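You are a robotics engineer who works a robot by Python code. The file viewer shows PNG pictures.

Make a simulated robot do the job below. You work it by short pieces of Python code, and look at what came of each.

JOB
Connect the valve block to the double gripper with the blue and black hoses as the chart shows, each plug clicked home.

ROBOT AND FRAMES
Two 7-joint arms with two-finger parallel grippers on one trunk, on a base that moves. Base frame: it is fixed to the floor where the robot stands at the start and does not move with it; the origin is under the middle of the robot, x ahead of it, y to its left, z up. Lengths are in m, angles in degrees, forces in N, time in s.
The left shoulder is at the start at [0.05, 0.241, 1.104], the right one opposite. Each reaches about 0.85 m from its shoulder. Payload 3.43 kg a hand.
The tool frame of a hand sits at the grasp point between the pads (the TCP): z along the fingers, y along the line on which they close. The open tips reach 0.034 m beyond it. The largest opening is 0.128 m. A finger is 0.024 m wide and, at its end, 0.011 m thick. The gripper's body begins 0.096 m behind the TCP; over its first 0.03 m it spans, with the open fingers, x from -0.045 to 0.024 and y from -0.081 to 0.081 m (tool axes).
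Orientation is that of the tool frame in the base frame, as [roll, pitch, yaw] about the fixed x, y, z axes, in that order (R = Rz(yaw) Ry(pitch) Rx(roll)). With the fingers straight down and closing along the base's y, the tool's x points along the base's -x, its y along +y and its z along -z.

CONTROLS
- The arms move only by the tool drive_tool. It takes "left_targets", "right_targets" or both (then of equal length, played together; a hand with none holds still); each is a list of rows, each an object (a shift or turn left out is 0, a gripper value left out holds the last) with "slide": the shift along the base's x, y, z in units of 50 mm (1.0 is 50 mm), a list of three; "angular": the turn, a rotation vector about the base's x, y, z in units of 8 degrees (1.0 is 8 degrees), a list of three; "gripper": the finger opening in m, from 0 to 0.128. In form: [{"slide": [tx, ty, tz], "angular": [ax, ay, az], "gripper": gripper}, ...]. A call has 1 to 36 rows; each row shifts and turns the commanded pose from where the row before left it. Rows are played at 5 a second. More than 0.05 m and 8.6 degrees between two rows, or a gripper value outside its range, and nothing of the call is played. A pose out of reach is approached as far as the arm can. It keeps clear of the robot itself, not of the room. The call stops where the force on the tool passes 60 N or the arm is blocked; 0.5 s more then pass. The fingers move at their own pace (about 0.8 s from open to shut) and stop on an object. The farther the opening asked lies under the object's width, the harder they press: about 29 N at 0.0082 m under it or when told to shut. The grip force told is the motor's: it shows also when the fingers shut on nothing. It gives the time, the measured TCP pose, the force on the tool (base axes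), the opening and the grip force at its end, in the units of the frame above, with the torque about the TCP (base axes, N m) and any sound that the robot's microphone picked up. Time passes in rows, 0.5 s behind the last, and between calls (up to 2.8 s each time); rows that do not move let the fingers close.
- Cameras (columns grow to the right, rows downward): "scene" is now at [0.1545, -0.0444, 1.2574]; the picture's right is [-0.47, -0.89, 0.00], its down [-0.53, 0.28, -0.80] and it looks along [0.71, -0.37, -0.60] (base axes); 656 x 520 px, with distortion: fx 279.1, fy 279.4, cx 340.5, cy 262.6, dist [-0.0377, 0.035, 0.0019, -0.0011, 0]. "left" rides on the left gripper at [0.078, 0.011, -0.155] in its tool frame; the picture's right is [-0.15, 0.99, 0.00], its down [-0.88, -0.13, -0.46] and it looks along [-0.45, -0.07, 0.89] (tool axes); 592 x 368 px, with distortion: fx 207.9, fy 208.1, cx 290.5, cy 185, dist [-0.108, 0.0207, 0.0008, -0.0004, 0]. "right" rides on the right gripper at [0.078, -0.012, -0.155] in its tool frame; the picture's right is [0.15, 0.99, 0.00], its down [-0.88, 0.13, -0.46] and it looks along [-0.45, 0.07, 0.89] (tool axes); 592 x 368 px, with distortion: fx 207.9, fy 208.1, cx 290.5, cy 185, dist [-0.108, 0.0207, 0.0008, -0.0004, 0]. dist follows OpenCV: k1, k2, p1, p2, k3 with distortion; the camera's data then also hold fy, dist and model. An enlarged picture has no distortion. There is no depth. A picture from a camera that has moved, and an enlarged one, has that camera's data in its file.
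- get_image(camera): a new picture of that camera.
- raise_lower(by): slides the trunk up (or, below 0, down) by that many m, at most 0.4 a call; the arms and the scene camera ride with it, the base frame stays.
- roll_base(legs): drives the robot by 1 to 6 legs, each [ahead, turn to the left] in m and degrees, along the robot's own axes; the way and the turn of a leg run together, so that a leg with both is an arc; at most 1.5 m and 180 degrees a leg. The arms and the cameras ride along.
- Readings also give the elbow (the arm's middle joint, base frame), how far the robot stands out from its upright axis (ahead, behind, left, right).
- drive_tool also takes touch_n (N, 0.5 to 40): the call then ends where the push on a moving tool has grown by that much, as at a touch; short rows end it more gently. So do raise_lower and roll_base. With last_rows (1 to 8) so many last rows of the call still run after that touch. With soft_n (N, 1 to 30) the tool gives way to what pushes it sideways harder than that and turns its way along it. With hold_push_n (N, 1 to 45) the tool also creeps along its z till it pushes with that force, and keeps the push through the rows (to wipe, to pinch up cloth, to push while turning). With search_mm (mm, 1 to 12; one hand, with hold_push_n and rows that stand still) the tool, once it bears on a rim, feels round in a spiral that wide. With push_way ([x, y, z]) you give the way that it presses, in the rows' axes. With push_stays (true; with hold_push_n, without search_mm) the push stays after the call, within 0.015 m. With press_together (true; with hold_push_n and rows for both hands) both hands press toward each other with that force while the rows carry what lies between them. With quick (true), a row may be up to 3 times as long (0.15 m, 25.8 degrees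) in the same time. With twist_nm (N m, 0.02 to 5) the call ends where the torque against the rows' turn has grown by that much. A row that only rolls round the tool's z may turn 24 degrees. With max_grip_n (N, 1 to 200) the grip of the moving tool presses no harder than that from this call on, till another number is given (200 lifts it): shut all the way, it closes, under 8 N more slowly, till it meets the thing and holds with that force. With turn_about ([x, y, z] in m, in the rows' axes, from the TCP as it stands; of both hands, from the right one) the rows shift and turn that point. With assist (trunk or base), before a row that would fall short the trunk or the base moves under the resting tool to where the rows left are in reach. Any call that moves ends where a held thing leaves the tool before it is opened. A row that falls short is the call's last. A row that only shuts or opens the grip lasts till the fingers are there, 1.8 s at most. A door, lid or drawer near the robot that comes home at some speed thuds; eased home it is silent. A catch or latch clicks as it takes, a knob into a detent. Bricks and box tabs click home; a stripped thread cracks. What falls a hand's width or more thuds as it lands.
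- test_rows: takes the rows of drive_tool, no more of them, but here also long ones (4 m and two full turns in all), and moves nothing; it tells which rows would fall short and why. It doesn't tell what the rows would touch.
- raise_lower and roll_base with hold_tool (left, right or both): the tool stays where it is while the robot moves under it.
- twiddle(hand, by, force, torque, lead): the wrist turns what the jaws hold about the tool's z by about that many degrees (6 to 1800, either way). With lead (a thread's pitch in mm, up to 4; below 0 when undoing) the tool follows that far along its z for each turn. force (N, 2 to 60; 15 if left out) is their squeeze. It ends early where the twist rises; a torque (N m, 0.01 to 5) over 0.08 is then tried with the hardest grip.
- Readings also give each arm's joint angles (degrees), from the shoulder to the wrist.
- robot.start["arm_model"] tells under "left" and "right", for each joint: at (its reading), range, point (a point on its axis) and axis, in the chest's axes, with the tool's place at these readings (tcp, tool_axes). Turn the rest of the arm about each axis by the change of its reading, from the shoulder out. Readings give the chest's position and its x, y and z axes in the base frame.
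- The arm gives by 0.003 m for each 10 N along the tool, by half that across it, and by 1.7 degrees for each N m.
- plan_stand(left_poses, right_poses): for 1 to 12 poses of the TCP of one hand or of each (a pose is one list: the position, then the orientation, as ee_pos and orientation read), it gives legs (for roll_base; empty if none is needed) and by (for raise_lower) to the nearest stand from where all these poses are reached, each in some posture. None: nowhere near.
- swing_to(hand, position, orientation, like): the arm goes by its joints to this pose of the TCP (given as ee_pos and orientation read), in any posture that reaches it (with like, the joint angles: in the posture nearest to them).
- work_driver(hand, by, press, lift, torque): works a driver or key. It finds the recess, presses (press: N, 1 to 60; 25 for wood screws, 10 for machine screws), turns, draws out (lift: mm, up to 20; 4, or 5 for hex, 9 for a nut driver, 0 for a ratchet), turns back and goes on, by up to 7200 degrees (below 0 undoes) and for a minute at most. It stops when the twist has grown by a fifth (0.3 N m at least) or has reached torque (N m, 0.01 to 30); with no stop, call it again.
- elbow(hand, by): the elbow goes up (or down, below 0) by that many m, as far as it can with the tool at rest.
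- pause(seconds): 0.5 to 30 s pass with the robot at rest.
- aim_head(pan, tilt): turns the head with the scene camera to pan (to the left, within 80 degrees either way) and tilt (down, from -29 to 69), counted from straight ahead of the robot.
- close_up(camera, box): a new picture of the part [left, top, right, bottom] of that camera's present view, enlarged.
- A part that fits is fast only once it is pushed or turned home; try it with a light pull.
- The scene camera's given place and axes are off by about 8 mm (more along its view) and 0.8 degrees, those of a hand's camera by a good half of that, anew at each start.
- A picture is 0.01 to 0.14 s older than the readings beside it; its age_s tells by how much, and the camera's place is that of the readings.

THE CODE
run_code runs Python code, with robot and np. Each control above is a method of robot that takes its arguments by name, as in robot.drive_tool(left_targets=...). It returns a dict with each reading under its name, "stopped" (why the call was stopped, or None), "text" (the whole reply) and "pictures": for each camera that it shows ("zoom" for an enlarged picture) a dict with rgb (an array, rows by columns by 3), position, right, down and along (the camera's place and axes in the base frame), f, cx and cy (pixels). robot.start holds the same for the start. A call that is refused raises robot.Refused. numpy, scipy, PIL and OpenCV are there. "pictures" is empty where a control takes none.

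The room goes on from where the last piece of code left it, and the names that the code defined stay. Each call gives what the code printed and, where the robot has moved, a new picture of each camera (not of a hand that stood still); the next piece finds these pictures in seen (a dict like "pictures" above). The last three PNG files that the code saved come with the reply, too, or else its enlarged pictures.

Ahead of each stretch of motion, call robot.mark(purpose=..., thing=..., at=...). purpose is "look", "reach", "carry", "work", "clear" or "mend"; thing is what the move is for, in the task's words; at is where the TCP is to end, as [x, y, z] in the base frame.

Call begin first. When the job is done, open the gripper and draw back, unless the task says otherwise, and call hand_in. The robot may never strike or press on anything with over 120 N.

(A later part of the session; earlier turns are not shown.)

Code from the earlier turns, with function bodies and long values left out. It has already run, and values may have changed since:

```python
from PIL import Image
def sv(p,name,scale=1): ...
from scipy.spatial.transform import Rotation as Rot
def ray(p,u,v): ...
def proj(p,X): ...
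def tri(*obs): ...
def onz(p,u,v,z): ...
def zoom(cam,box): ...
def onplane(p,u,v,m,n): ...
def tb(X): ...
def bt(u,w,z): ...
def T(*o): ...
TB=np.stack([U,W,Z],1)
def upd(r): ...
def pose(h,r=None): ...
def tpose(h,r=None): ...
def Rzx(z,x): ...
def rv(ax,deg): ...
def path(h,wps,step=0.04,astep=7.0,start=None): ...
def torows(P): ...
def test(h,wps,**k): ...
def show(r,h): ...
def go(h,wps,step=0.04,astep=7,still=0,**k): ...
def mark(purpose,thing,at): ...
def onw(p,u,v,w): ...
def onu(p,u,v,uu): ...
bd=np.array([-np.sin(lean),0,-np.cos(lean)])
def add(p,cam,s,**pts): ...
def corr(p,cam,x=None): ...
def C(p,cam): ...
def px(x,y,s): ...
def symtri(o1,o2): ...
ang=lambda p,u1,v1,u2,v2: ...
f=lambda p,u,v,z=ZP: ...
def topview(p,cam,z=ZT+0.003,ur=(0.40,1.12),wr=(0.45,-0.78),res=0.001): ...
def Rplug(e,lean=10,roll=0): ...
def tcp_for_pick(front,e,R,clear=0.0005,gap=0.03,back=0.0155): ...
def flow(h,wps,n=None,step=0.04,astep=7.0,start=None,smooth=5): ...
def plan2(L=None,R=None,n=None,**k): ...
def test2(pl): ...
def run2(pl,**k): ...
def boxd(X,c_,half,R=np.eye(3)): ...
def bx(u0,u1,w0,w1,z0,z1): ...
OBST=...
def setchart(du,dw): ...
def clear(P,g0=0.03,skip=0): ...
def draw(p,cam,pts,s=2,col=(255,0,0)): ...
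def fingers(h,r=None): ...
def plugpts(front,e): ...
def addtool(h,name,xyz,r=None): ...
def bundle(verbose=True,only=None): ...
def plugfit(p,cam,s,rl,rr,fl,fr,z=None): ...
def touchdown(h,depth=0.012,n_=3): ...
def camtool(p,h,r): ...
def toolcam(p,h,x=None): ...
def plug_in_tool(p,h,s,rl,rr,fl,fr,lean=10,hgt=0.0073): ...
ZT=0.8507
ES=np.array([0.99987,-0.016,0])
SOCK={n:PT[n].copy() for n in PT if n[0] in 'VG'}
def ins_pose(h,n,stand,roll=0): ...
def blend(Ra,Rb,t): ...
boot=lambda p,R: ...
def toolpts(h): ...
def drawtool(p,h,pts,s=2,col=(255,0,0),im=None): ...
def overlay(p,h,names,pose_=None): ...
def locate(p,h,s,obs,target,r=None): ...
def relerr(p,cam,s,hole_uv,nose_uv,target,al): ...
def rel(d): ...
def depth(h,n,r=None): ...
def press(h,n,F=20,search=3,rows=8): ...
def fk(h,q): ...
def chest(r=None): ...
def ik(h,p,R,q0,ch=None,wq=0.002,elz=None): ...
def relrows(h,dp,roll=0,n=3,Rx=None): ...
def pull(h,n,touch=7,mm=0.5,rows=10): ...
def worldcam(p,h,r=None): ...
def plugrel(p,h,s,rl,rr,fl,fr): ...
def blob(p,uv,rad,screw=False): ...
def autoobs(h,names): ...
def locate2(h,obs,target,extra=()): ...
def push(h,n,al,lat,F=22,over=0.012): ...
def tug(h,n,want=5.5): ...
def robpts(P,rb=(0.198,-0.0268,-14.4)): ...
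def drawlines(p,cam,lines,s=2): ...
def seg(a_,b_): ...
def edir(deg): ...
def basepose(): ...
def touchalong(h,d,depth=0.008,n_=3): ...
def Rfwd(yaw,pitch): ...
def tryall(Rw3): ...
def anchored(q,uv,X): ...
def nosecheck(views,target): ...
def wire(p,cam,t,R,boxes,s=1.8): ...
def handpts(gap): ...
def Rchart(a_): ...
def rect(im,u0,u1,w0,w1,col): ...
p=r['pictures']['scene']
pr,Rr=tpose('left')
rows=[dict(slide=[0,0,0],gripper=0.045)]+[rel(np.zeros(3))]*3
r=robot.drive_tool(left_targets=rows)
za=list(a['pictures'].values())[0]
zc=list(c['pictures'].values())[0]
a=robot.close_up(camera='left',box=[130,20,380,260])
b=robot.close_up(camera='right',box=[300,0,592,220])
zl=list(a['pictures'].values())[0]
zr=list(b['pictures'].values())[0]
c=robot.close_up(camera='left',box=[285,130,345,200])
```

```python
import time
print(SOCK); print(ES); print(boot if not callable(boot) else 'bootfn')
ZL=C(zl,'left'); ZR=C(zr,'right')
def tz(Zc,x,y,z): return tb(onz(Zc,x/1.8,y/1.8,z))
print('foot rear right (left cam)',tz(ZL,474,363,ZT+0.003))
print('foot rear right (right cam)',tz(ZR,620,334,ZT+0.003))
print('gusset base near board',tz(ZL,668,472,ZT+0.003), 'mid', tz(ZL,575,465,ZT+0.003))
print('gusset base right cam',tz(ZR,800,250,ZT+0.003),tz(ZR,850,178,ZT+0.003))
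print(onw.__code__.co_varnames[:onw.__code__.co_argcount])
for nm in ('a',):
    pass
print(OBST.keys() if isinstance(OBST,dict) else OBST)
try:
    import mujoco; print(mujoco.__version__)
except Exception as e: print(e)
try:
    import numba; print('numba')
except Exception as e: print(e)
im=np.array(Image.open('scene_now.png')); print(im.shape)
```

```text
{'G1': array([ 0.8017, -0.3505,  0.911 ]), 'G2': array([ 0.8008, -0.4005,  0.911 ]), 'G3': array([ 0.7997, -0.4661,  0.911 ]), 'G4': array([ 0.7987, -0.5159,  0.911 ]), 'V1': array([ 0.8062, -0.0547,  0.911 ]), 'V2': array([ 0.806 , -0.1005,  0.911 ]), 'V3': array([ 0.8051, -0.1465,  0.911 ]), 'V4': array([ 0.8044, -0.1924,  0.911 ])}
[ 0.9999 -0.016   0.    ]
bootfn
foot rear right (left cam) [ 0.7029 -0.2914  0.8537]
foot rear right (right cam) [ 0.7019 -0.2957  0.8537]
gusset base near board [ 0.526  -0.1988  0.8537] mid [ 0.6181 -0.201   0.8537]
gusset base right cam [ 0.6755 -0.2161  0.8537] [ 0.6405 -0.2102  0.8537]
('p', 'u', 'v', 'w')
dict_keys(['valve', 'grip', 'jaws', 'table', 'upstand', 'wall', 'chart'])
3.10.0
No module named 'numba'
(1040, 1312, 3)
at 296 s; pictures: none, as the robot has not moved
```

```python
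S280=C(p,'scene')
tr={'2':[(600,556),(612,620),(635,690),(680,765),(740,815),(815,827),(880,805),(912,765),(917,710),(900,635),(865,570),(828,508)],
    '3':[(647,546),(662,605),(690,670),(745,725),(800,765),(870,779),(950,767),(990,720),(994,660),(978,585),(950,530),(922,488)],
    '4':[(688,540),(705,595),(722,670),(760,735),(820,778),(910,802),(975,775),(1004,715),(985,640),(935,580),(895,535),(868,502)],
    '1':[(556,570),(562,610),(590,665),(650,705),(730,730),(830,722),(920,692),(975,652),(993,590),(992,545),(978,510),(958,484)]}
hz=[0.911,0.897,0.872,0.858,0.856,0.856,0.856,0.858,0.865,0.88,0.898,0.911]
for k_,v in tr.items():
    try:
        P=np.array([tb(onz(S280,x/2,y/2,z)) for (x,y),z in zip(v,hz)])
    except Exception as e:
        print(e); break
    print(k_,np.linalg.norm(np.diff(P,axis=0),axis=1).sum().round(3)); print(P.round(3).tolist())
# gusset triangle in the left picture, on its plane
def onpl(Zc,x,y,p0_,n_):
    a_=tb(onz(Zc,x,y,0.80)); b_=tb(onz(Zc,x,y,1.0)); t_=((p0_-a_)@n_)/((b_-a_)@n_); return a_+t_*(b_-a_)
BRn=np.array([0.5115,-0.2845,0.8527]); BLn=np.array([0.5342,0.1358,0.8527])
ew=(BLn-BRn)/np.linalg.norm(BLn-BRn); eu=np.array([ew[1],-ew[0],0])
g0=BRn+0.086*ew
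for nm,(x,y) in dict(apex=(660,318),hyp=(560,395),hyp2=(508,432),base=(668,472)).items():
    q=onpl(ZL,x/1.8,y/1.8,g0,ew); print(nm,q,((q-BRn)@eu).round(3),(q[2]-ZT).round(3))
```

```text
2 0.714
[[0.777, -0.1, 0.911], [0.709, -0.097, 0.897], [0.646, -0.103, 0.872], [0.575, -0.126, 0.858], [0.524, -0.162, 0.856], [0.498, -0.217, 0.856], [0.498, -0.276, 0.856], [0.519, -0.318, 0.858], [0.559, -0.345, 0.865], [0.625, -0.362, 0.88], [0.695, -0.357, 0.898], [0.774, -0.351, 0.911]]
3 0.717
[[0.776, -0.149, 0.911], [0.712, -0.147, 0.897], [0.651, -0.157, 0.872], [0.592, -0.192, 0.858], [0.547, -0.226, 0.856], [0.519, -0.278, 0.856], [0.508, -0.35, 0.856], [0.534, -0.408, 0.858], [0.582, -0.445, 0.865], [0.655, -0.472, 0.88], [0.717, -0.473, 0.898], [0.773, -0.468, 0.911]]
4 0.726
[[0.772, -0.191, 0.911], [0.711, -0.191, 0.897], [0.643, -0.186, 0.872], [0.58, -0.201, 0.858], [0.532, -0.238, 0.856], [0.493, -0.301, 0.856], [0.497, -0.367, 0.856], [0.534, -0.424, 0.858], [0.603, -0.45, 0.865], [0.673, -0.432, 0.88], [0.728, -0.411, 0.898], [0.77, -0.398, 0.911]]
1 0.72
[[0.771, -0.055, 0.911], [0.733, -0.053, 0.897], [0.682, -0.068, 0.872], [0.634, -0.114, 0.858], [0.592, -0.178, 0.856], [0.574, -0.268, 0.856], [0.576, -0.363, 0.856], [0.597, -0.437, 0.858], [0.652, -0.496, 0.865], [0.697, -0.521, 0.88], [0.735, -0.522, 0.898], [0.767, -0.512, 0.911]]
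apex [ 0.636  -0.2051  1.0575] 0.12 0.207
hyp [ 0.6631 -0.2066  0.9621] 0.147 0.111
hyp2 [ 0.6844 -0.2077  0.8964] 0.168 0.046
base [ 0.5256 -0.1991  0.8529] 0.009 0.002
at 296 s; pictures: none, as the robot has not moved
```

```python
from scipy.optimize import least_squares
from scipy.interpolate import CubicSpline
NS=36; LH=0.715; ds=LH/NS
ENDS={'1':(-0.0547,-0.5159),'2':(-0.1005,-0.3505),'3':(-0.1465,-0.4661),'4':(-0.1924,-0.4005)}
def init(k_):
    P=np.array([tb(onz(S280,x/2,y/2,z)) for (x,y),z in zip(tr[k_],hz)])
    P[0]=[0.773,ENDS[k_][0],0.911];P[-1]=[0.768,ENDS[k_][1],0.911]
    s_=np.r_[0,np.cumsum(np.linalg.norm(np.diff(P,axis=0),axis=1))]
    return CubicSpline(s_/s_[-1],P)(np.linspace(0,1,NS+1))
C0=np.array([0.5793+0.095,-0.1030]); PSI0=np.radians(-0.29)
def frame(cp):
    psi=PSI0+np.radians(cp[2]); c=C0+cp[:2]
    eu=np.array([np.cos(psi),np.sin(psi)]); ew=np.array([-np.sin(psi),np.cos(psi)])
    return c-0.095*eu-0.21*ew,eu,ew
EI=2e-3; QW=0.35
def resid(x,P0_,cp,parts=False):
    P=P0_.copy(); P[1:-1]=x.reshape(-1,3)
    D=np.diff(P,axis=0); l=np.linalg.norm(D,axis=1); Tn=D/l[:,None]
    Tf=np.vstack([[-1,0,0],Tn,[1,0,0]])
    wt=np.ones(NS+1); wt[0]=wt[-1]=np.sqrt(2)
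    rb_=(np.diff(Tf,axis=0)*wt[:,None]*np.sqrt(EI/ds)).ravel()
    rs=(l-ds)*np.sqrt(2e4)
    H=5.0; rg=np.sqrt(QW*ds/H)*(P[1:-1,2]-ZT+H)
    rt=np.minimum(P[1:-1,2]-ZT-0.004,0)*np.sqrt(2e3)
    rc=np.zeros(2+NS+1)
    if cp is not None:
        o,eu,ew=frame(cp); lu=(P[:,:2]-o)@eu; lw=(P[:,:2]-o)@ew; lz=P[:,2]-ZT
        def cross(w0):
            i=np.where((lw[:-1]>w0)&(lw[1:]<=w0))[0]
            if len(i)==0: return None
            i=i[0]; t=(lw[i]-w0)/(lw[i]-lw[i+1]); return lu[i]+t*(lu[i+1]-lu[i]),lz[i]+t*(lz[i+1]-lz[i])
        c1=cross(0.083)
        if c1: rc[0]=min(((c1[0]-0.183)*0.957+c1[1]*0.29)-0.004,0)
        c2=cross(-0.002)
        if c2: rc[1]=min((c2[0]*0.868-c2[1]*0.497)-0.006,0)
        rc[2:]=np.where(lw>0,np.minimum(lu*0.868-lz*0.497-0.006,0),0)
        rc*=np.sqrt(2e3)
    if parts: return rc
    return np.r_[rb_,rs,rg,rt,rc]
def solve(P0_,cp):
    s_=least_squares(resid,P0_[1:-1].ravel(),args=(P0_,cp),method='lm',xtol=1e-10,ftol=1e-13,max_nfev=12000)
    P=P0_.copy(); P[1:-1]=s_.x.reshape(-1,3); return P
def gforce(P,cp):
    x=P[1:-1].ravel(); f=[]
    for i,h_ in enumerate((1e-6,1e-6,1e-4)):
        d_=np.zeros(3); d_[i]=h_
        f.append(-(0.5*np.sum(resid(x,P,cp+d_,True)**2)-0.5*np.sum(resid(x,P,cp-d_,True)**2))/(2*h_))
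    f[2]*=180/np.pi
    return np.array(f)
t0=time.time()
FREE={k_:solve(init(k_),None) for k_ in ENDS}
print(time.time()-t0)
for k_ in ENDS: print(k_,FREE[k_][::4].round(3).tolist())
```

```text
1.3089399337768555
1 [[0.773, -0.055, 0.911], [0.696, -0.069, 0.9], [0.631, -0.109, 0.88], [0.584, -0.17, 0.863], [0.558, -0.244, 0.855], [0.557, -0.323, 0.855], [0.581, -0.398, 0.863], [0.627, -0.46, 0.88], [0.691, -0.501, 0.9], [0.768, -0.516, 0.911]]
2 [[0.773, -0.1, 0.911], [0.694, -0.097, 0.901], [0.617, -0.098, 0.882], [0.545, -0.124, 0.865], [0.495, -0.184, 0.856], [0.494, -0.262, 0.855], [0.541, -0.323, 0.865], [0.612, -0.351, 0.882], [0.689, -0.354, 0.901], [0.768, -0.351, 0.911]]
3 [[0.773, -0.146, 0.911], [0.694, -0.148, 0.901], [0.619, -0.161, 0.881], [0.552, -0.199, 0.864], [0.509, -0.265, 0.855], [0.508, -0.343, 0.855], [0.548, -0.41, 0.864], [0.614, -0.45, 0.881], [0.689, -0.464, 0.901], [0.768, -0.466, 0.911]]
4 [[0.773, -0.192, 0.911], [0.695, -0.186, 0.901], [0.618, -0.18, 0.883], [0.543, -0.198, 0.865], [0.49, -0.254, 0.856], [0.488, -0.332, 0.856], [0.539, -0.39, 0.865], [0.613, -0.411, 0.883], [0.69, -0.407, 0.901], [0.768, -0.4, 0.911]]
at 296 s; pictures: none, as the robot has not moved
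```

```python
def march(state,cp0,cp1,n):
    for t_ in np.linspace(0,1,n+1)[1:]:
        cp=cp0+(cp1-cp0)*t_
        state={k_:solve(P,cp) for k_,P in state.items()}
    return state
def rep(state,cp,tag=''):
    fs={k_:gforce(P,cp) for k_,P in state.items()}; F=sum(fs.values())
    print(tag,cp.round(3),'F',F.round(3),'crit',np.sqrt(F[0]**2+F[1]**2+(F[2]/0.23)**2).round(3),{k_:v[:2].round(2).tolist() for k_,v in fs.items()})
    return F
t0=time.time()
cpa=np.array([-0.037,0.26,0]); cpb=np.array([-0.037,0.09,0]); cpc=np.array([-0.036,0.045,0]); cpd=np.array([-0.037,0.004,0])
sb=march(FREE,cpa,cpb,9); rep(sb,cpb,'meas(-0.4,1.3)'); print(time.time()-t0)
sc=march(sb,cpb,cpc,2); rep(sc,cpc,'meas(-1.2,2.2)')
sd=march(sc,cpc,cpd,2); rep(sd,cpd,'meas(-0.9,2.2)')
cen=(BRn+BLn)[:2]/2+0.095*eu[:2]; cp1=np.r_[cen-C0,np.degrees(np.arctan2(eu[1],eu[0])-PSI0)]
s1=march(sd,cpd,cp1,2); rep(s1,cp1,'rest'); print(time.time()-t0)
```

```text
meas(-0.4,1.3) [-0.037  0.09   0.   ] F [-1.394  1.058 -0.137] crit 1.849 {'1': [-0.64, 0.22], '2': [-0.65, 0.72], '3': [-0.06, 0.05], '4': [-0.04, 0.07]}
4.875009059906006
meas(-1.2,2.2) [-0.036  0.045  0.   ] F [-2.014  1.38  -0.191] crit 2.579 {'1': [-0.49, 0.17], '2': [-0.78, 0.38], '3': [-0.63, 0.69], '4': [-0.12, 0.14]}
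meas(-0.9,2.2) [-0.037  0.004  0.   ] F [-2.351  1.616 -0.206] crit 2.99 {'1': [-0.41, 0.11], '2': [-0.65, 0.35], '3': [-0.73, 0.41], '4': [-0.57, 0.75]}
rest [-0.057  0.024 -2.801] F [-1.388  1.189 -0.121] crit 1.902 {'1': [-0.39, 0.12], '2': [-0.46, 0.32], '3': [-0.41, 0.43], '4': [-0.13, 0.32]}
20.908552169799805
at 296 s; pictures: none, as the robot has not moved
```

```python
def disp(cp):
    o,e1,e2=frame(cp); o0,e10,e20=frame(np.zeros(3))
    return [round(float(np.linalg.norm(o+a_*e1+0.21*e2-(o0+a_*e10+0.21*e20))),4) for a_ in (0,0.075,0.095,0.15)]
def crit(state,cp):
    F=sum(gforce(P,cp) for P in state.values()); return F,np.sqrt(F[0]**2+F[1]**2+(F[2]/0.23)**2)
t0=time.time()
STs={}
prev=s1; pc=cp1
for yaw in (-10,-15,-20,-24):
    base=np.array([-0.036,0.0,yaw]); st=march(prev,pc,base,2); prev=st; pc=base
    for du,dw in ((-0.036,0.0),(-0.040,-0.008),(-0.034,0.012),(-0.026,0.024)):
        cp=np.array([du,dw,yaw]); s_=march(st,base,cp,1) if (du,dw)!=(-0.036,0.0) else st
        F,cr=crit(s_,cp); STs[(du,dw,yaw)]=s_
        print(cp,'F',F.round(2),'crit',round(cr,2),'disp',disp(cp))
print(time.time()-t0)
```

```text
[ -0.036   0.    -10.   ] F [-1.58  1.12 -0.17] crit 2.08 disp [0.0382, 0.0358, 0.036, 0.0381]
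[ -0.04   -0.008 -10.   ] F [-1.47  1.18 -0.15] crit 2.0 disp [0.0394, 0.0399, 0.0408, 0.0445]
[ -0.034   0.012 -10.   ] F [-1.49  1.24 -0.15] crit 2.05 disp [0.0432, 0.0371, 0.0361, 0.035]
[ -0.026   0.024 -10.   ] F [-1.57  1.32 -0.16] crit 2.17 disp [0.0473, 0.0376, 0.0354, 0.0305]
[ -0.036   0.    -15.   ] F [-1.33  1.13 -0.15] crit 1.86 disp [0.0409, 0.0357, 0.036, 0.0405]
[ -0.04   -0.008 -15.   ] F [-1.33  1.03 -0.15] crit 1.81 disp [0.0402, 0.0394, 0.0408, 0.0475]
[ -0.034   0.012 -15.   ] F [-1.28  1.19 -0.14] crit 1.85 disp [0.0477, 0.0375, 0.0361, 0.036]
[ -0.026   0.024 -15.   ] F [-1.37  1.23 -0.15] crit 1.96 disp [0.0536, 0.0386, 0.0354, 0.0296]
[ -0.036   0.    -20.   ] F [-1.16  1.01 -0.14] crit 1.66 disp [0.0443, 0.0354, 0.036, 0.0437]
[ -0.04   -0.008 -20.   ] F [-1.14  1.   -0.14] crit 1.64 disp [0.042, 0.0388, 0.0408, 0.051]
[ -0.034   0.012 -20.   ] F [-1.11  1.03 -0.14] crit 1.62 disp [0.0526, 0.0378, 0.0361, 0.038]
[ -0.026   0.024 -20.   ] F [-1.13  1.08 -0.14] crit 1.67 disp [0.0599, 0.0395, 0.0354, 0.0299]
[ -0.036   0.    -24.   ] F [-1.05  0.96 -0.14] crit 1.54 disp [0.0474, 0.0352, 0.036, 0.0466]
[ -0.04   -0.008 -24.   ] F [-1.02  0.94 -0.13] crit 1.51 disp [0.044, 0.0382, 0.0408, 0.0542]
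[ -0.034   0.012 -24.   ] F [-1.    0.99 -0.13] crit 1.52 disp [0.0567, 0.038, 0.0361, 0.0402]
[ -0.026   0.024 -24.   ] F [-1.04  1.05 -0.14] crit 1.59 disp [0.065, 0.0402, 0.0354, 0.0309]
70.26145792007446
at 296 s; pictures: none, as the robot has not moved
```

```python
def Rz_(a): c_,s_=np.cos(np.radians(a)),np.sin(np.radians(a)); return np.array([[c_,-s_,0],[s_,c_,0],[0,0,1]])
def cpose(BL,BR):
    e2=(np.array(BL[:2])-np.array(BR[:2])); e2/=np.linalg.norm(e2); e1=np.array([e2[1],-e2[0]])
    return np.r_[(np.array(BL[:2])+np.array(BR[:2]))/2+0.095*e1-C0,np.degrees(np.arctan2(e1[1],e1[0])-PSI0)]
cph=cpose((0.5452,0.1129),(0.5399,-0.3087)); print('held',cph,'now',cp1)
def xf(ca,cb,pos,R_):
    Rr_=Rz_(cb[2]-ca[2]); a_=np.r_[C0+ca[:2],0]; b_=np.r_[C0+cb[:2],0]
    return Rr_@(pos-a_)+b_,Rr_@R_
gN,RN=xf(cph,cp1,pr,Rr)
ewn=Rz_(cp1[2]-0.29)@np.array([0,1,0.])
gN=gN-ewn*((gN-pr)@ewn); gN[2]=1.1095
print('regrip',gN, (gN-pr)@Rr[:,1])
# check of the board's top edge in the left picture
Lc=C(robot.get_image(camera='left')['pictures']['left'],'left')
ph,Rh=tpose('left')
for (x,y) in ((643,92),(668,330),(692,600)):
    q=tb(onz(ZL,x/1.8,y/1.8,1.1143)); print(q.round(4),'off the new pad plane',round((q-gN)@RN[:,1],4))
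print('valve plate corner',tb(onz(S280,519/2,582/2,ZT+0.004)))
cpT=np.array([-0.0355,-0.004,-19.0]); gT,RT_=xf(cp1,cpT,gN,RN); print(gT,disp(cpT))
o,e1,e2=frame(cpT); print('BR',o,'BL',o+0.42*e2,'RL',o+0.42*e2+0.19*e1,'RR',o+0.19*e1)
up=np.array([0,0,0.002])
bdT=Rz_(-19)@bd
out1=gT-0.055*bdT; print('bd',bd,'out1',out1)
out2=np.array([0.62,0.10,1.225])
wps=[(gN,RN,0.045),(gN+up,RN),(gT+up,RT_),(gT,RT_),(out1,RT_,0.045),(out2,RT_,0.045)]
pl=plan2(wps,None) if False else None
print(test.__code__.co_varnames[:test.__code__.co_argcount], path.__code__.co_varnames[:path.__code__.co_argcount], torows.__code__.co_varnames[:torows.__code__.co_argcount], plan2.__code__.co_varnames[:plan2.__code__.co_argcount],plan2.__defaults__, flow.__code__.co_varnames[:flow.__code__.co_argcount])
print(test('left',wps))
```

```text
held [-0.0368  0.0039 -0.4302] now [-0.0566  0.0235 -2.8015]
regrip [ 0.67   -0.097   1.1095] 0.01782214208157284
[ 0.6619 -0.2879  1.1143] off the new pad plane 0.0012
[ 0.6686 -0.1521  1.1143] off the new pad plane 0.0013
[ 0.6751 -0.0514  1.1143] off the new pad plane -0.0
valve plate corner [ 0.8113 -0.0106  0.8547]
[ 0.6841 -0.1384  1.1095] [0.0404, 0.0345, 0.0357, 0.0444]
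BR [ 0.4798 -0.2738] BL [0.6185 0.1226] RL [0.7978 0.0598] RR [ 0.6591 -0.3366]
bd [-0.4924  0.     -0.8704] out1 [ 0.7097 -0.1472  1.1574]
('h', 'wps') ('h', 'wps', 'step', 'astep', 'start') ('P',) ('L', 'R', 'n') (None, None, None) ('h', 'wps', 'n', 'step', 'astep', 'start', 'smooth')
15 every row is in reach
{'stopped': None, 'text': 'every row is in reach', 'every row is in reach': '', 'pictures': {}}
at 296 s; pictures: scene
```

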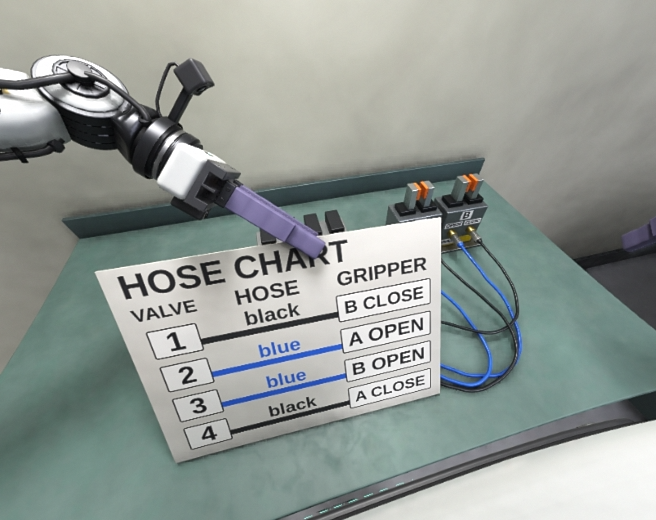

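```python
mark('mend','chart',gT)
ph,Rh=tpose('left')
dr=Rot.from_matrix(RN@Rh.T).as_rotvec(degrees=True)
def row(d,rot=None,g=None):
    r_=rel(np.array(d,float))
    r_=dict(r_)
    if rot is not None: r_['angular']=(TB@np.array(rot,float)/8).tolist() if np.allclose(TB@np.array([1,0,0.]),np.array(rel(np.array([0.05,0,0]))['slide']),atol=1e-6) else (TB.T@np.array(rot,float)/8).tolist()
    if g is not None: r_['gripper']=g
    return r_
d=gN-ph
rows=[row(d/2,dr/2,0.04),row(d/2,dr/2,0.03),row([0,0,0],None,0.02),row([0,0,0],None,0.0),row([0,0,0]),row([0,0,0])]
print(d,dr,rows[0])
r=robot.drive_tool(left_targets=rows); upd(r)
print(r['stopped'],tpose('left'))
def rd(r): print([l for l in r['text'].split('\n') if any(k in l for k in ('left_mean','left_moment','sound','left_finger','left_grip'))])
rd(r)
a=robot.close_up(camera='scene',box=[160,400,240,470]); sv(list(a['pictures'].values())[0]['rgb'],'a.png',1)
c=robot.close_up(camera='scene',box=[405,340,485,410]); sv(list(c['pictures'].values())[0]['rgb'],'c.png',1)
za=list(a['pictures'].values())[0]; zc=list(c['pictures'].values())[0]
```

```text
[-0.0209  0.0015 -0.0005] [ 0.1785  0.0902 -2.1712] {'slide': [-0.19887009020362598, 0.06635587726111003, -0.00500000000000167], 'angular': [0.012208460152496731, 0.0026874152659480534, -0.13570299897929286], 'gripper': 0.04}
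None (array([ 0.67  , -0.0975,  1.1087]), array([[ 0.3375, -0.8654, -0.3704],
       [-0.6951,  0.0362, -0.718 ],
       [ 0.6347,  0.4998, -0.5893]]))
['left_mean force: [-1.63, 0.73, 0.84]', 'left_moment: [-0.14, 0.28, -0.17]', 'left_finger_gap: 0.003', 'left_grip_force: 29.3']
at 297 s; pictures: scene, left, a.png, c.png
```

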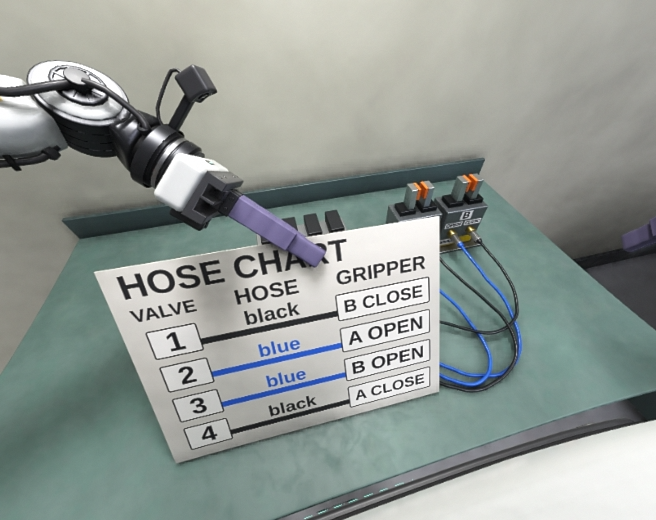

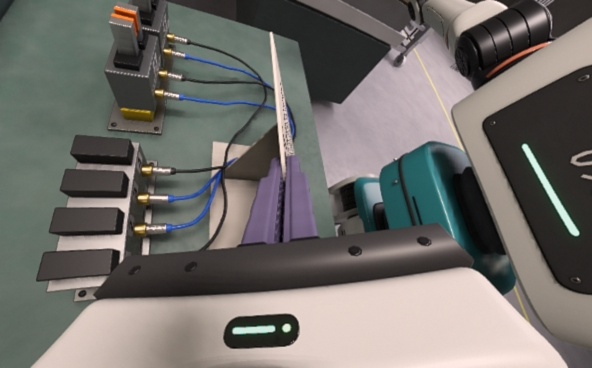

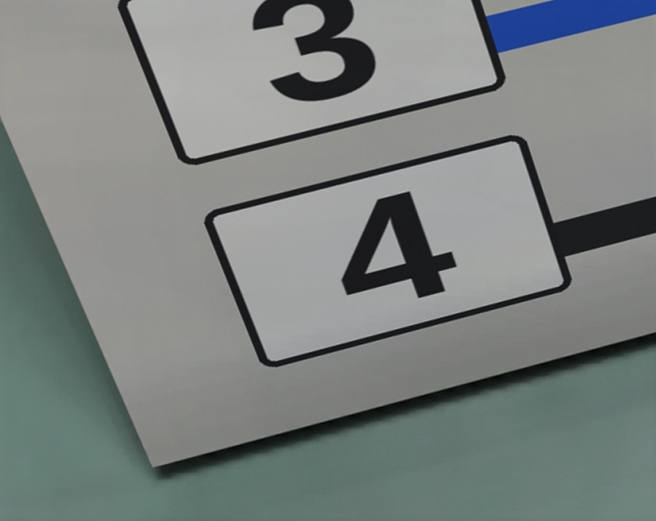

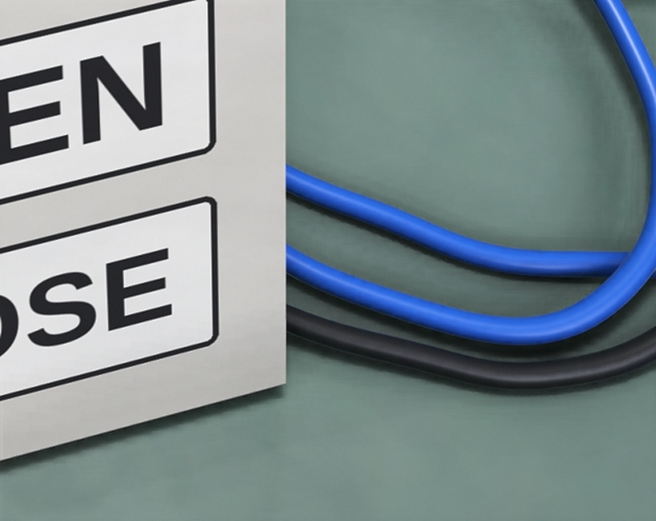

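```python
BL2=tb(onz(C(za,'scene'),154,467,ZT+0.002)); BR2=tb(onz(C(zc,'scene'),286,384,ZT+0.002))
cp2=cpose(BL2,BR2); print(cp2)
ph,Rh=tpose('left'); g3=(ph.copy(),Rh.copy())
cpT=np.array([-0.0355,-0.005,-19.0])
gT,RT_=xf(cp2,cpT,ph,Rh); print(gT)
d=gT-ph; yw=cpT[2]-cp2[2]
fr=[0.06,0.14,0.2,0.2,0.2,0.14,0.06]; lz=[0.003,0.001,0,0,0,0,0]
rows=[row(d*f_+np.array([0,0,z_]),[0,0,yw*f_]) for f_,z_ in zip(fr,lz)]+[row([0,0,0])]*4
r=robot.drive_tool(left_targets=rows); upd(r)
print(r['stopped'],tpose('left')); rd(r)
a=robot.close_up(camera='left',box=[70,20,380,280]); sv(list(a['pictures'].values())[0]['rgb'],'a.png',1.8)
b=robot.close_up(camera='right',box=[300,0,592,220]); sv(list(b['pictures'].values())[0]['rgb'],'b.png',1.8)
```

```text
[-0.0556  0.0237 -2.3546]
[ 0.6827 -0.1402  1.1087]
None (array([ 0.682 , -0.1402,  1.1129]), array([[ 0.1256, -0.8223, -0.555 ],
       [-0.7669,  0.2744, -0.5801],
       [ 0.6293,  0.4985, -0.5962]]))
['left_mean force: [-0.14, 1.3, -2.84]', 'left_moment: [0.28, -0.1, -0.08]', 'left_finger_gap: 0.003', 'left_grip_force: 29.4']
at 300 s; pictures: scene, left, a.png, b.png
```

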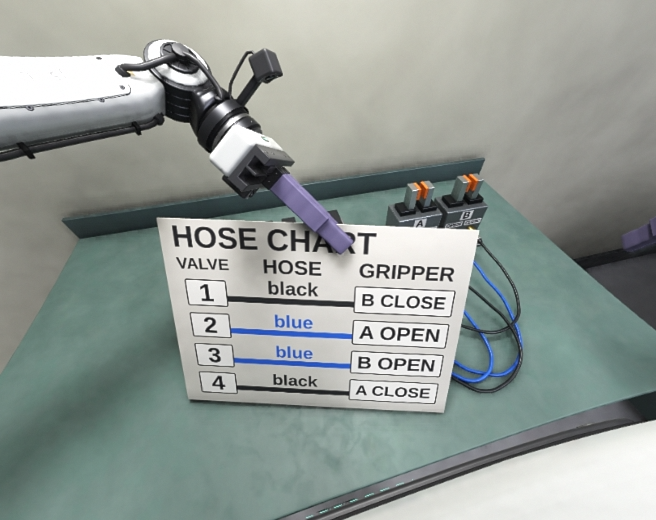

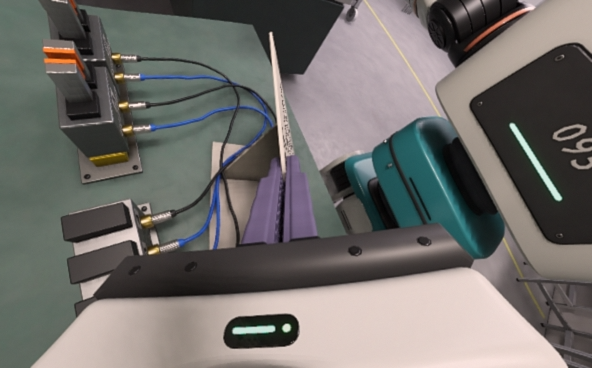

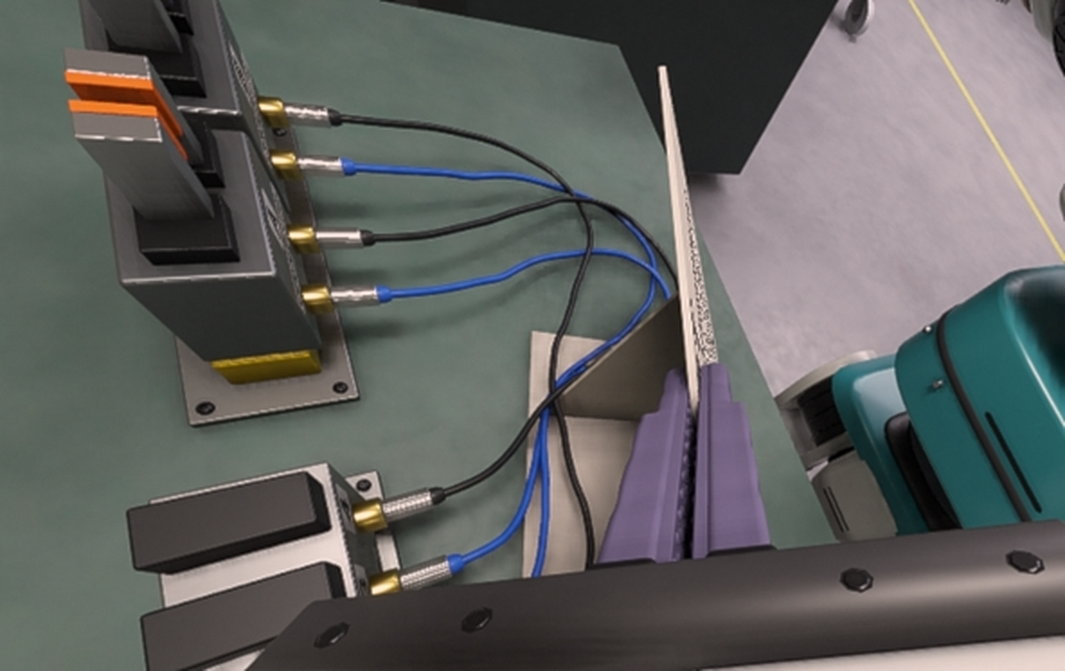

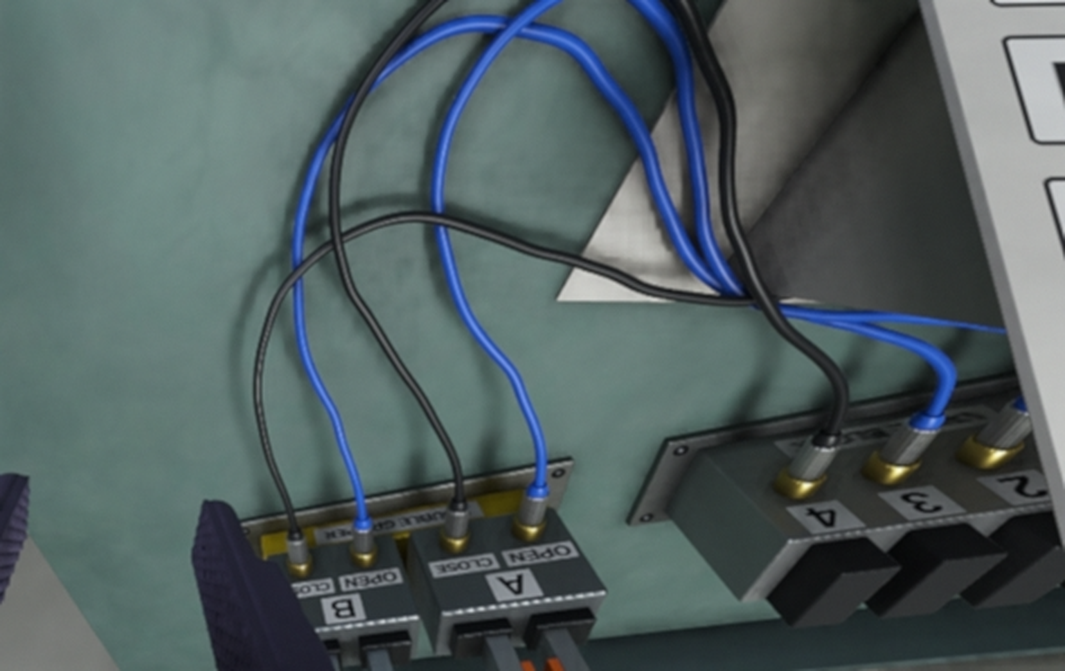

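```python
rows=[row([0,0.0005,-0.0018]),row([0,0.0005,-0.0016]),row([0,0.0003,-0.001])]+[row([0,0,0])]*3
r=robot.drive_tool(left_targets=rows); upd(r)
print(r['stopped'],tpose('left')[0]); rd(r)
def corners(tag):
    a=robot.close_up(camera='scene',box=[150,370,230,435]); c=robot.close_up(camera='scene',box=[400,380,480,445])
    za=list(a['pictures'].values())[0]; zc=list(c['pictures'].values())[0]
    sv(np.hstack([za['rgb'],zc['rgb']]),tag+'.png',1); return za,zc
zh=corners('held')
fz=[l for l in r['text'].split('\n') if l.startswith('left_mean')][0]
fz=float(fz.split(',')[-1].strip(' ]'))
if fz>-1.0:
    r=robot.drive_tool(left_targets=[row([0,0,0],None,0.045)]+[row([0,0,0])]*2); upd(r); rd(r)
    zf=corners('free')
```

```text
None [ 0.6841 -0.1369  1.1088]
['left_mean force: [0.63, 1.58, 0.34]', 'left_moment: [0.02, 0.18, -0.04]', 'left_finger_gap: 0.003', 'left_grip_force: 29.1']
['left_mean force: [-0.45, 0.77, 0.38]', 'left_moment: [-0.03, 0.01, -0.02]', 'left_finger_gap: 0.045', 'left_grip_force: 0.7']
at 302 s; pictures: scene, left, held.png, free.png
```

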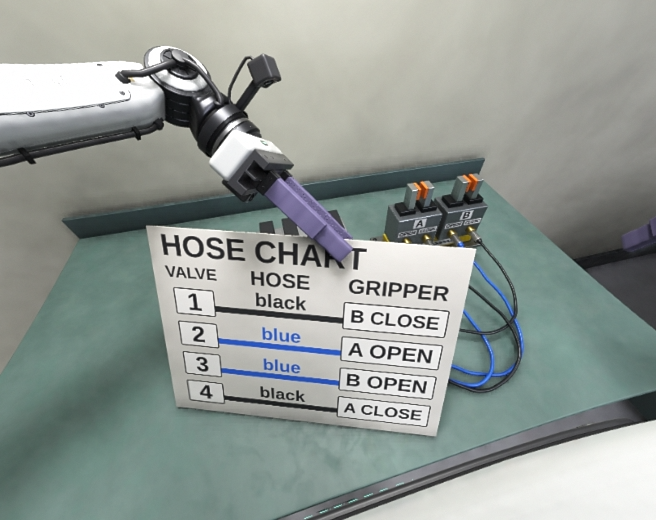

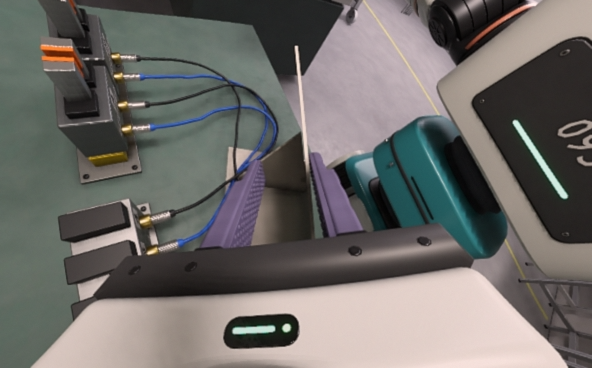

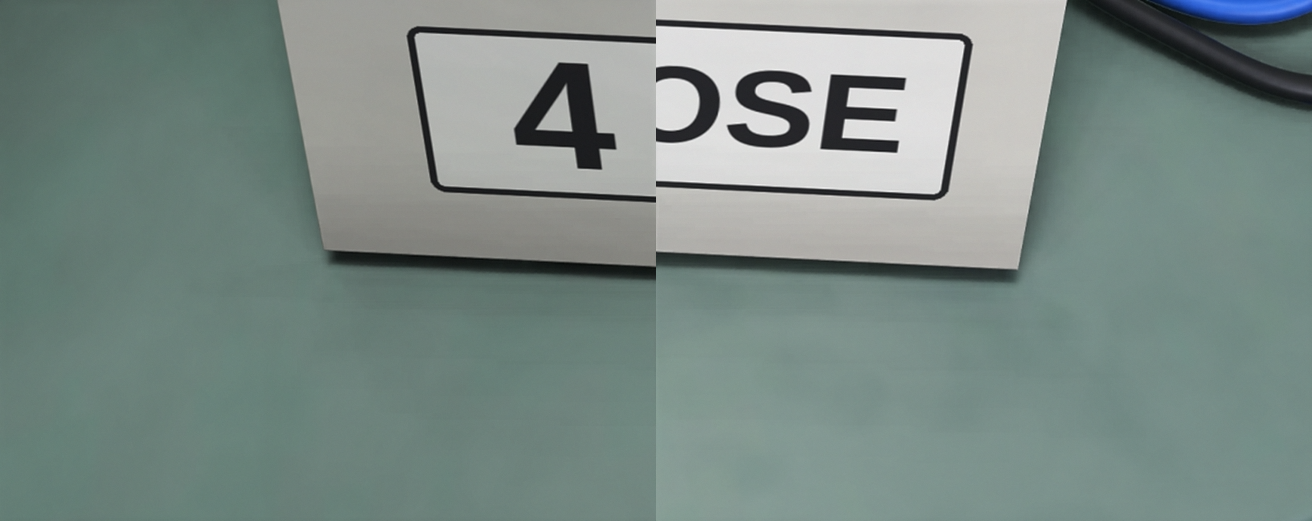

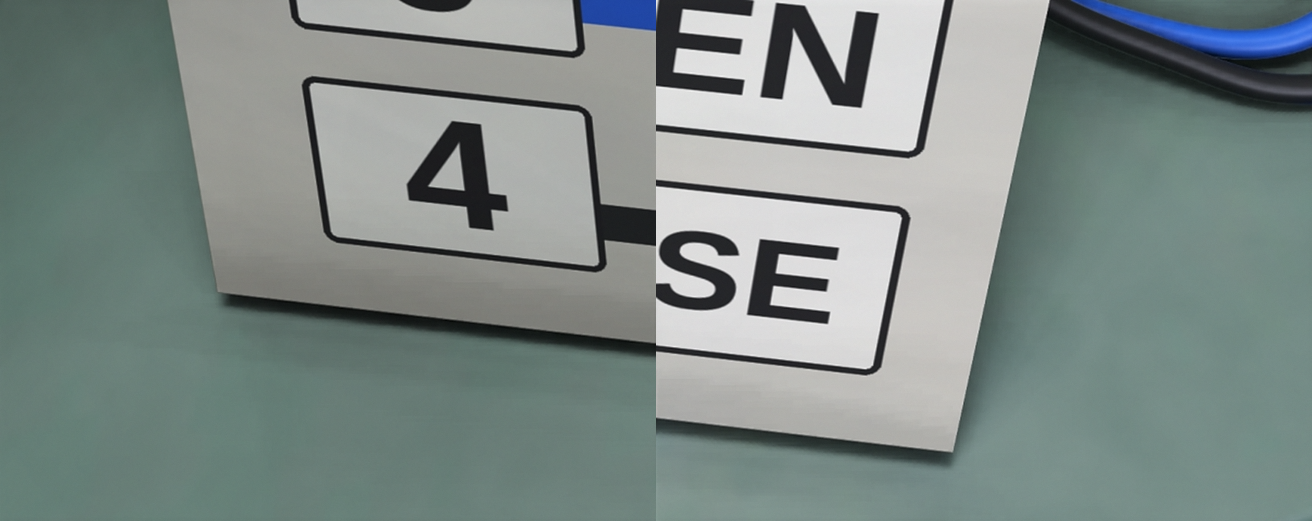

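```python
def cmeas(zz,a_,b_):
    BL=tb(onz(C(zz[0],'scene'),a_[0],a_[1],ZT+0.002)); BR=tb(onz(C(zz[1],'scene'),b_[0]-656,b_[1],ZT+0.002)); return cpose(BL,BR),BL,BR
cp3h=cmeas(zh,(325,250),(1018,269)); cp3=cmeas(zf,(218,292),(953,452)); print(cp3h,cp3,disp(cp3[0]),sep='\n')
r=robot.pause(seconds=3.0)
print([l for l in r['text'].split('\n') if any(k in l for k in ('mean','moment'))])
zf2=corners('free2')
c=robot.close_up(camera='left',box=[285,130,345,200]); sv(list(c['pictures'].values())[0]['rgb'],'c.png',1.5)
b=robot.close_up(camera='scene',box=[270,180,390,280]); sv(list(b['pictures'].values())[0]['rgb'],'b.png',1.5)
```

```text
(array([ -0.0348,  -0.0038, -18.4066]), array([0.6169, 0.123 , 0.8527]), array([ 0.482 , -0.2756,  0.8527]))
(array([ -0.0506,   0.0156, -21.6883]), array([0.6144, 0.1435, 0.8527]), array([ 0.4568, -0.2471,  0.8527]))
[0.0669, 0.0543, 0.053, 0.0548]
['left_mean force: [-1.31, 0.27, 0.53]', 'left_moment: [-0.03, 0.06, -0.03]', 'right_mean force: [0.07, 0.11, 0.04]', 'right_moment: [-0.03, 0.02, -0.01]']
at 305 s; pictures: scene, free2.png, c.png, b.png
```

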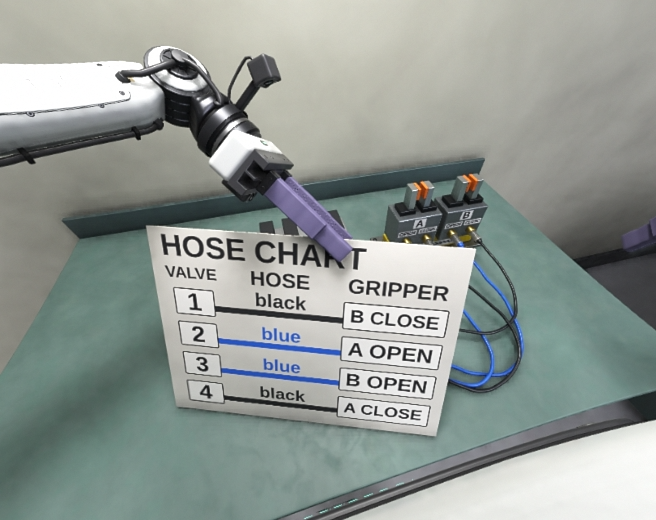

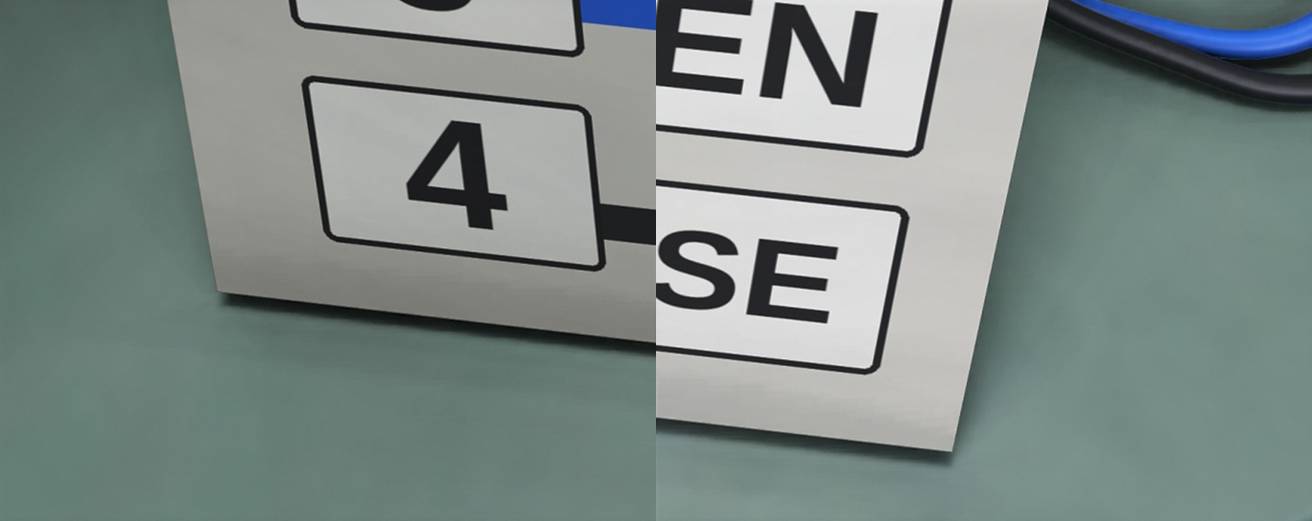

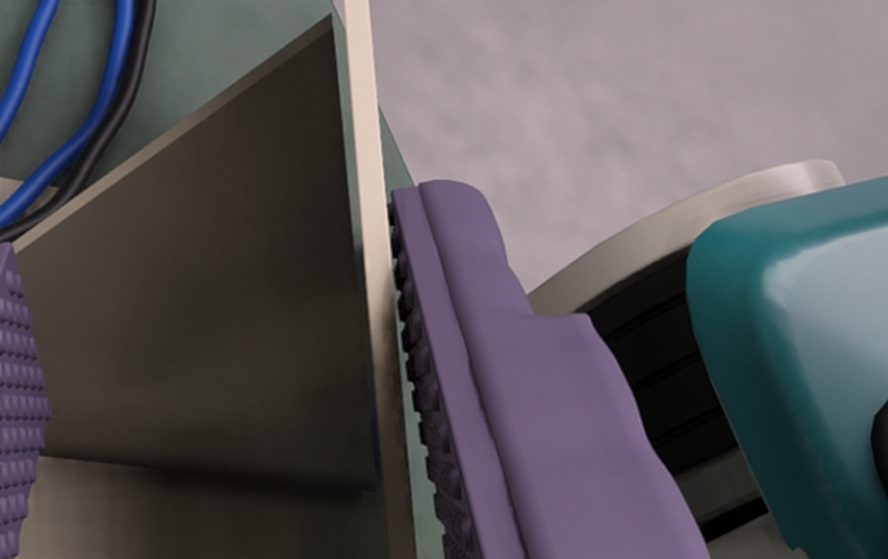

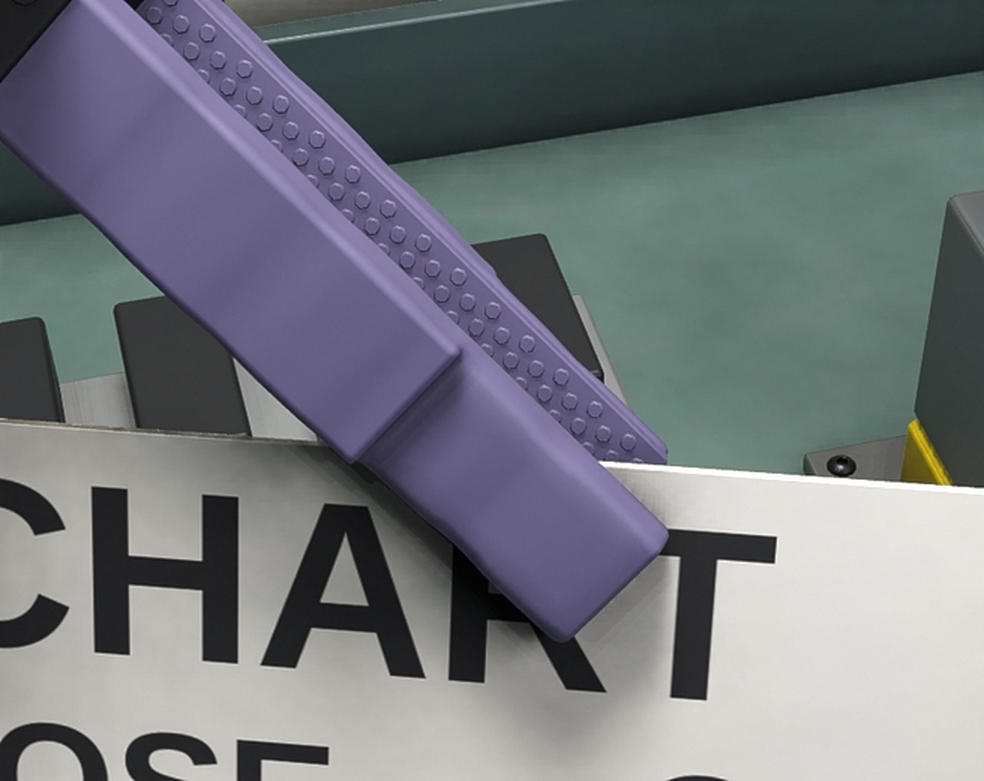

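```python
r=robot.drive_tool(left_targets=[row([0,0,0],None,g_) for g_ in (0.055,0.065,0.075,0.085)]+[row([0,0,0])]*5); upd(r); rd(r)
def corners(tag,bl=[130,375,210,440],br=[385,410,465,475]):
    a=robot.close_up(camera='scene',box=bl); c=robot.close_up(camera='scene',box=br)
    za=list(a['pictures'].values())[0]; zc=list(c['pictures'].values())[0]
    sv(np.hstack([za['rgb'],zc['rgb']]),tag+'.png',1); return za,zc
zf3=corners('free3')
r=robot.pause(seconds=2.0); rd(r)
zf4=corners('free4')
c=robot.close_up(camera='left',box=[220,100,380,240]); sv(list(c['pictures'].values())[0]['rgb'],'c.png',1.5)
```

```text
['left_mean force: [0.02, 0.23, 0.12]', 'left_moment: [0.02, 0.01, 0.02]', 'left_finger_gap: 0.0851', 'left_grip_force: 0.0']
['left_mean force: [-0.16, -0.16, 0.04]', 'left_moment: [0.0, 0.0, -0.04]', 'left_finger_gap: 0.0851', 'left_grip_force: 0.1']
at 310 s; pictures: scene, left, free3.png, free4.png, c.png
```

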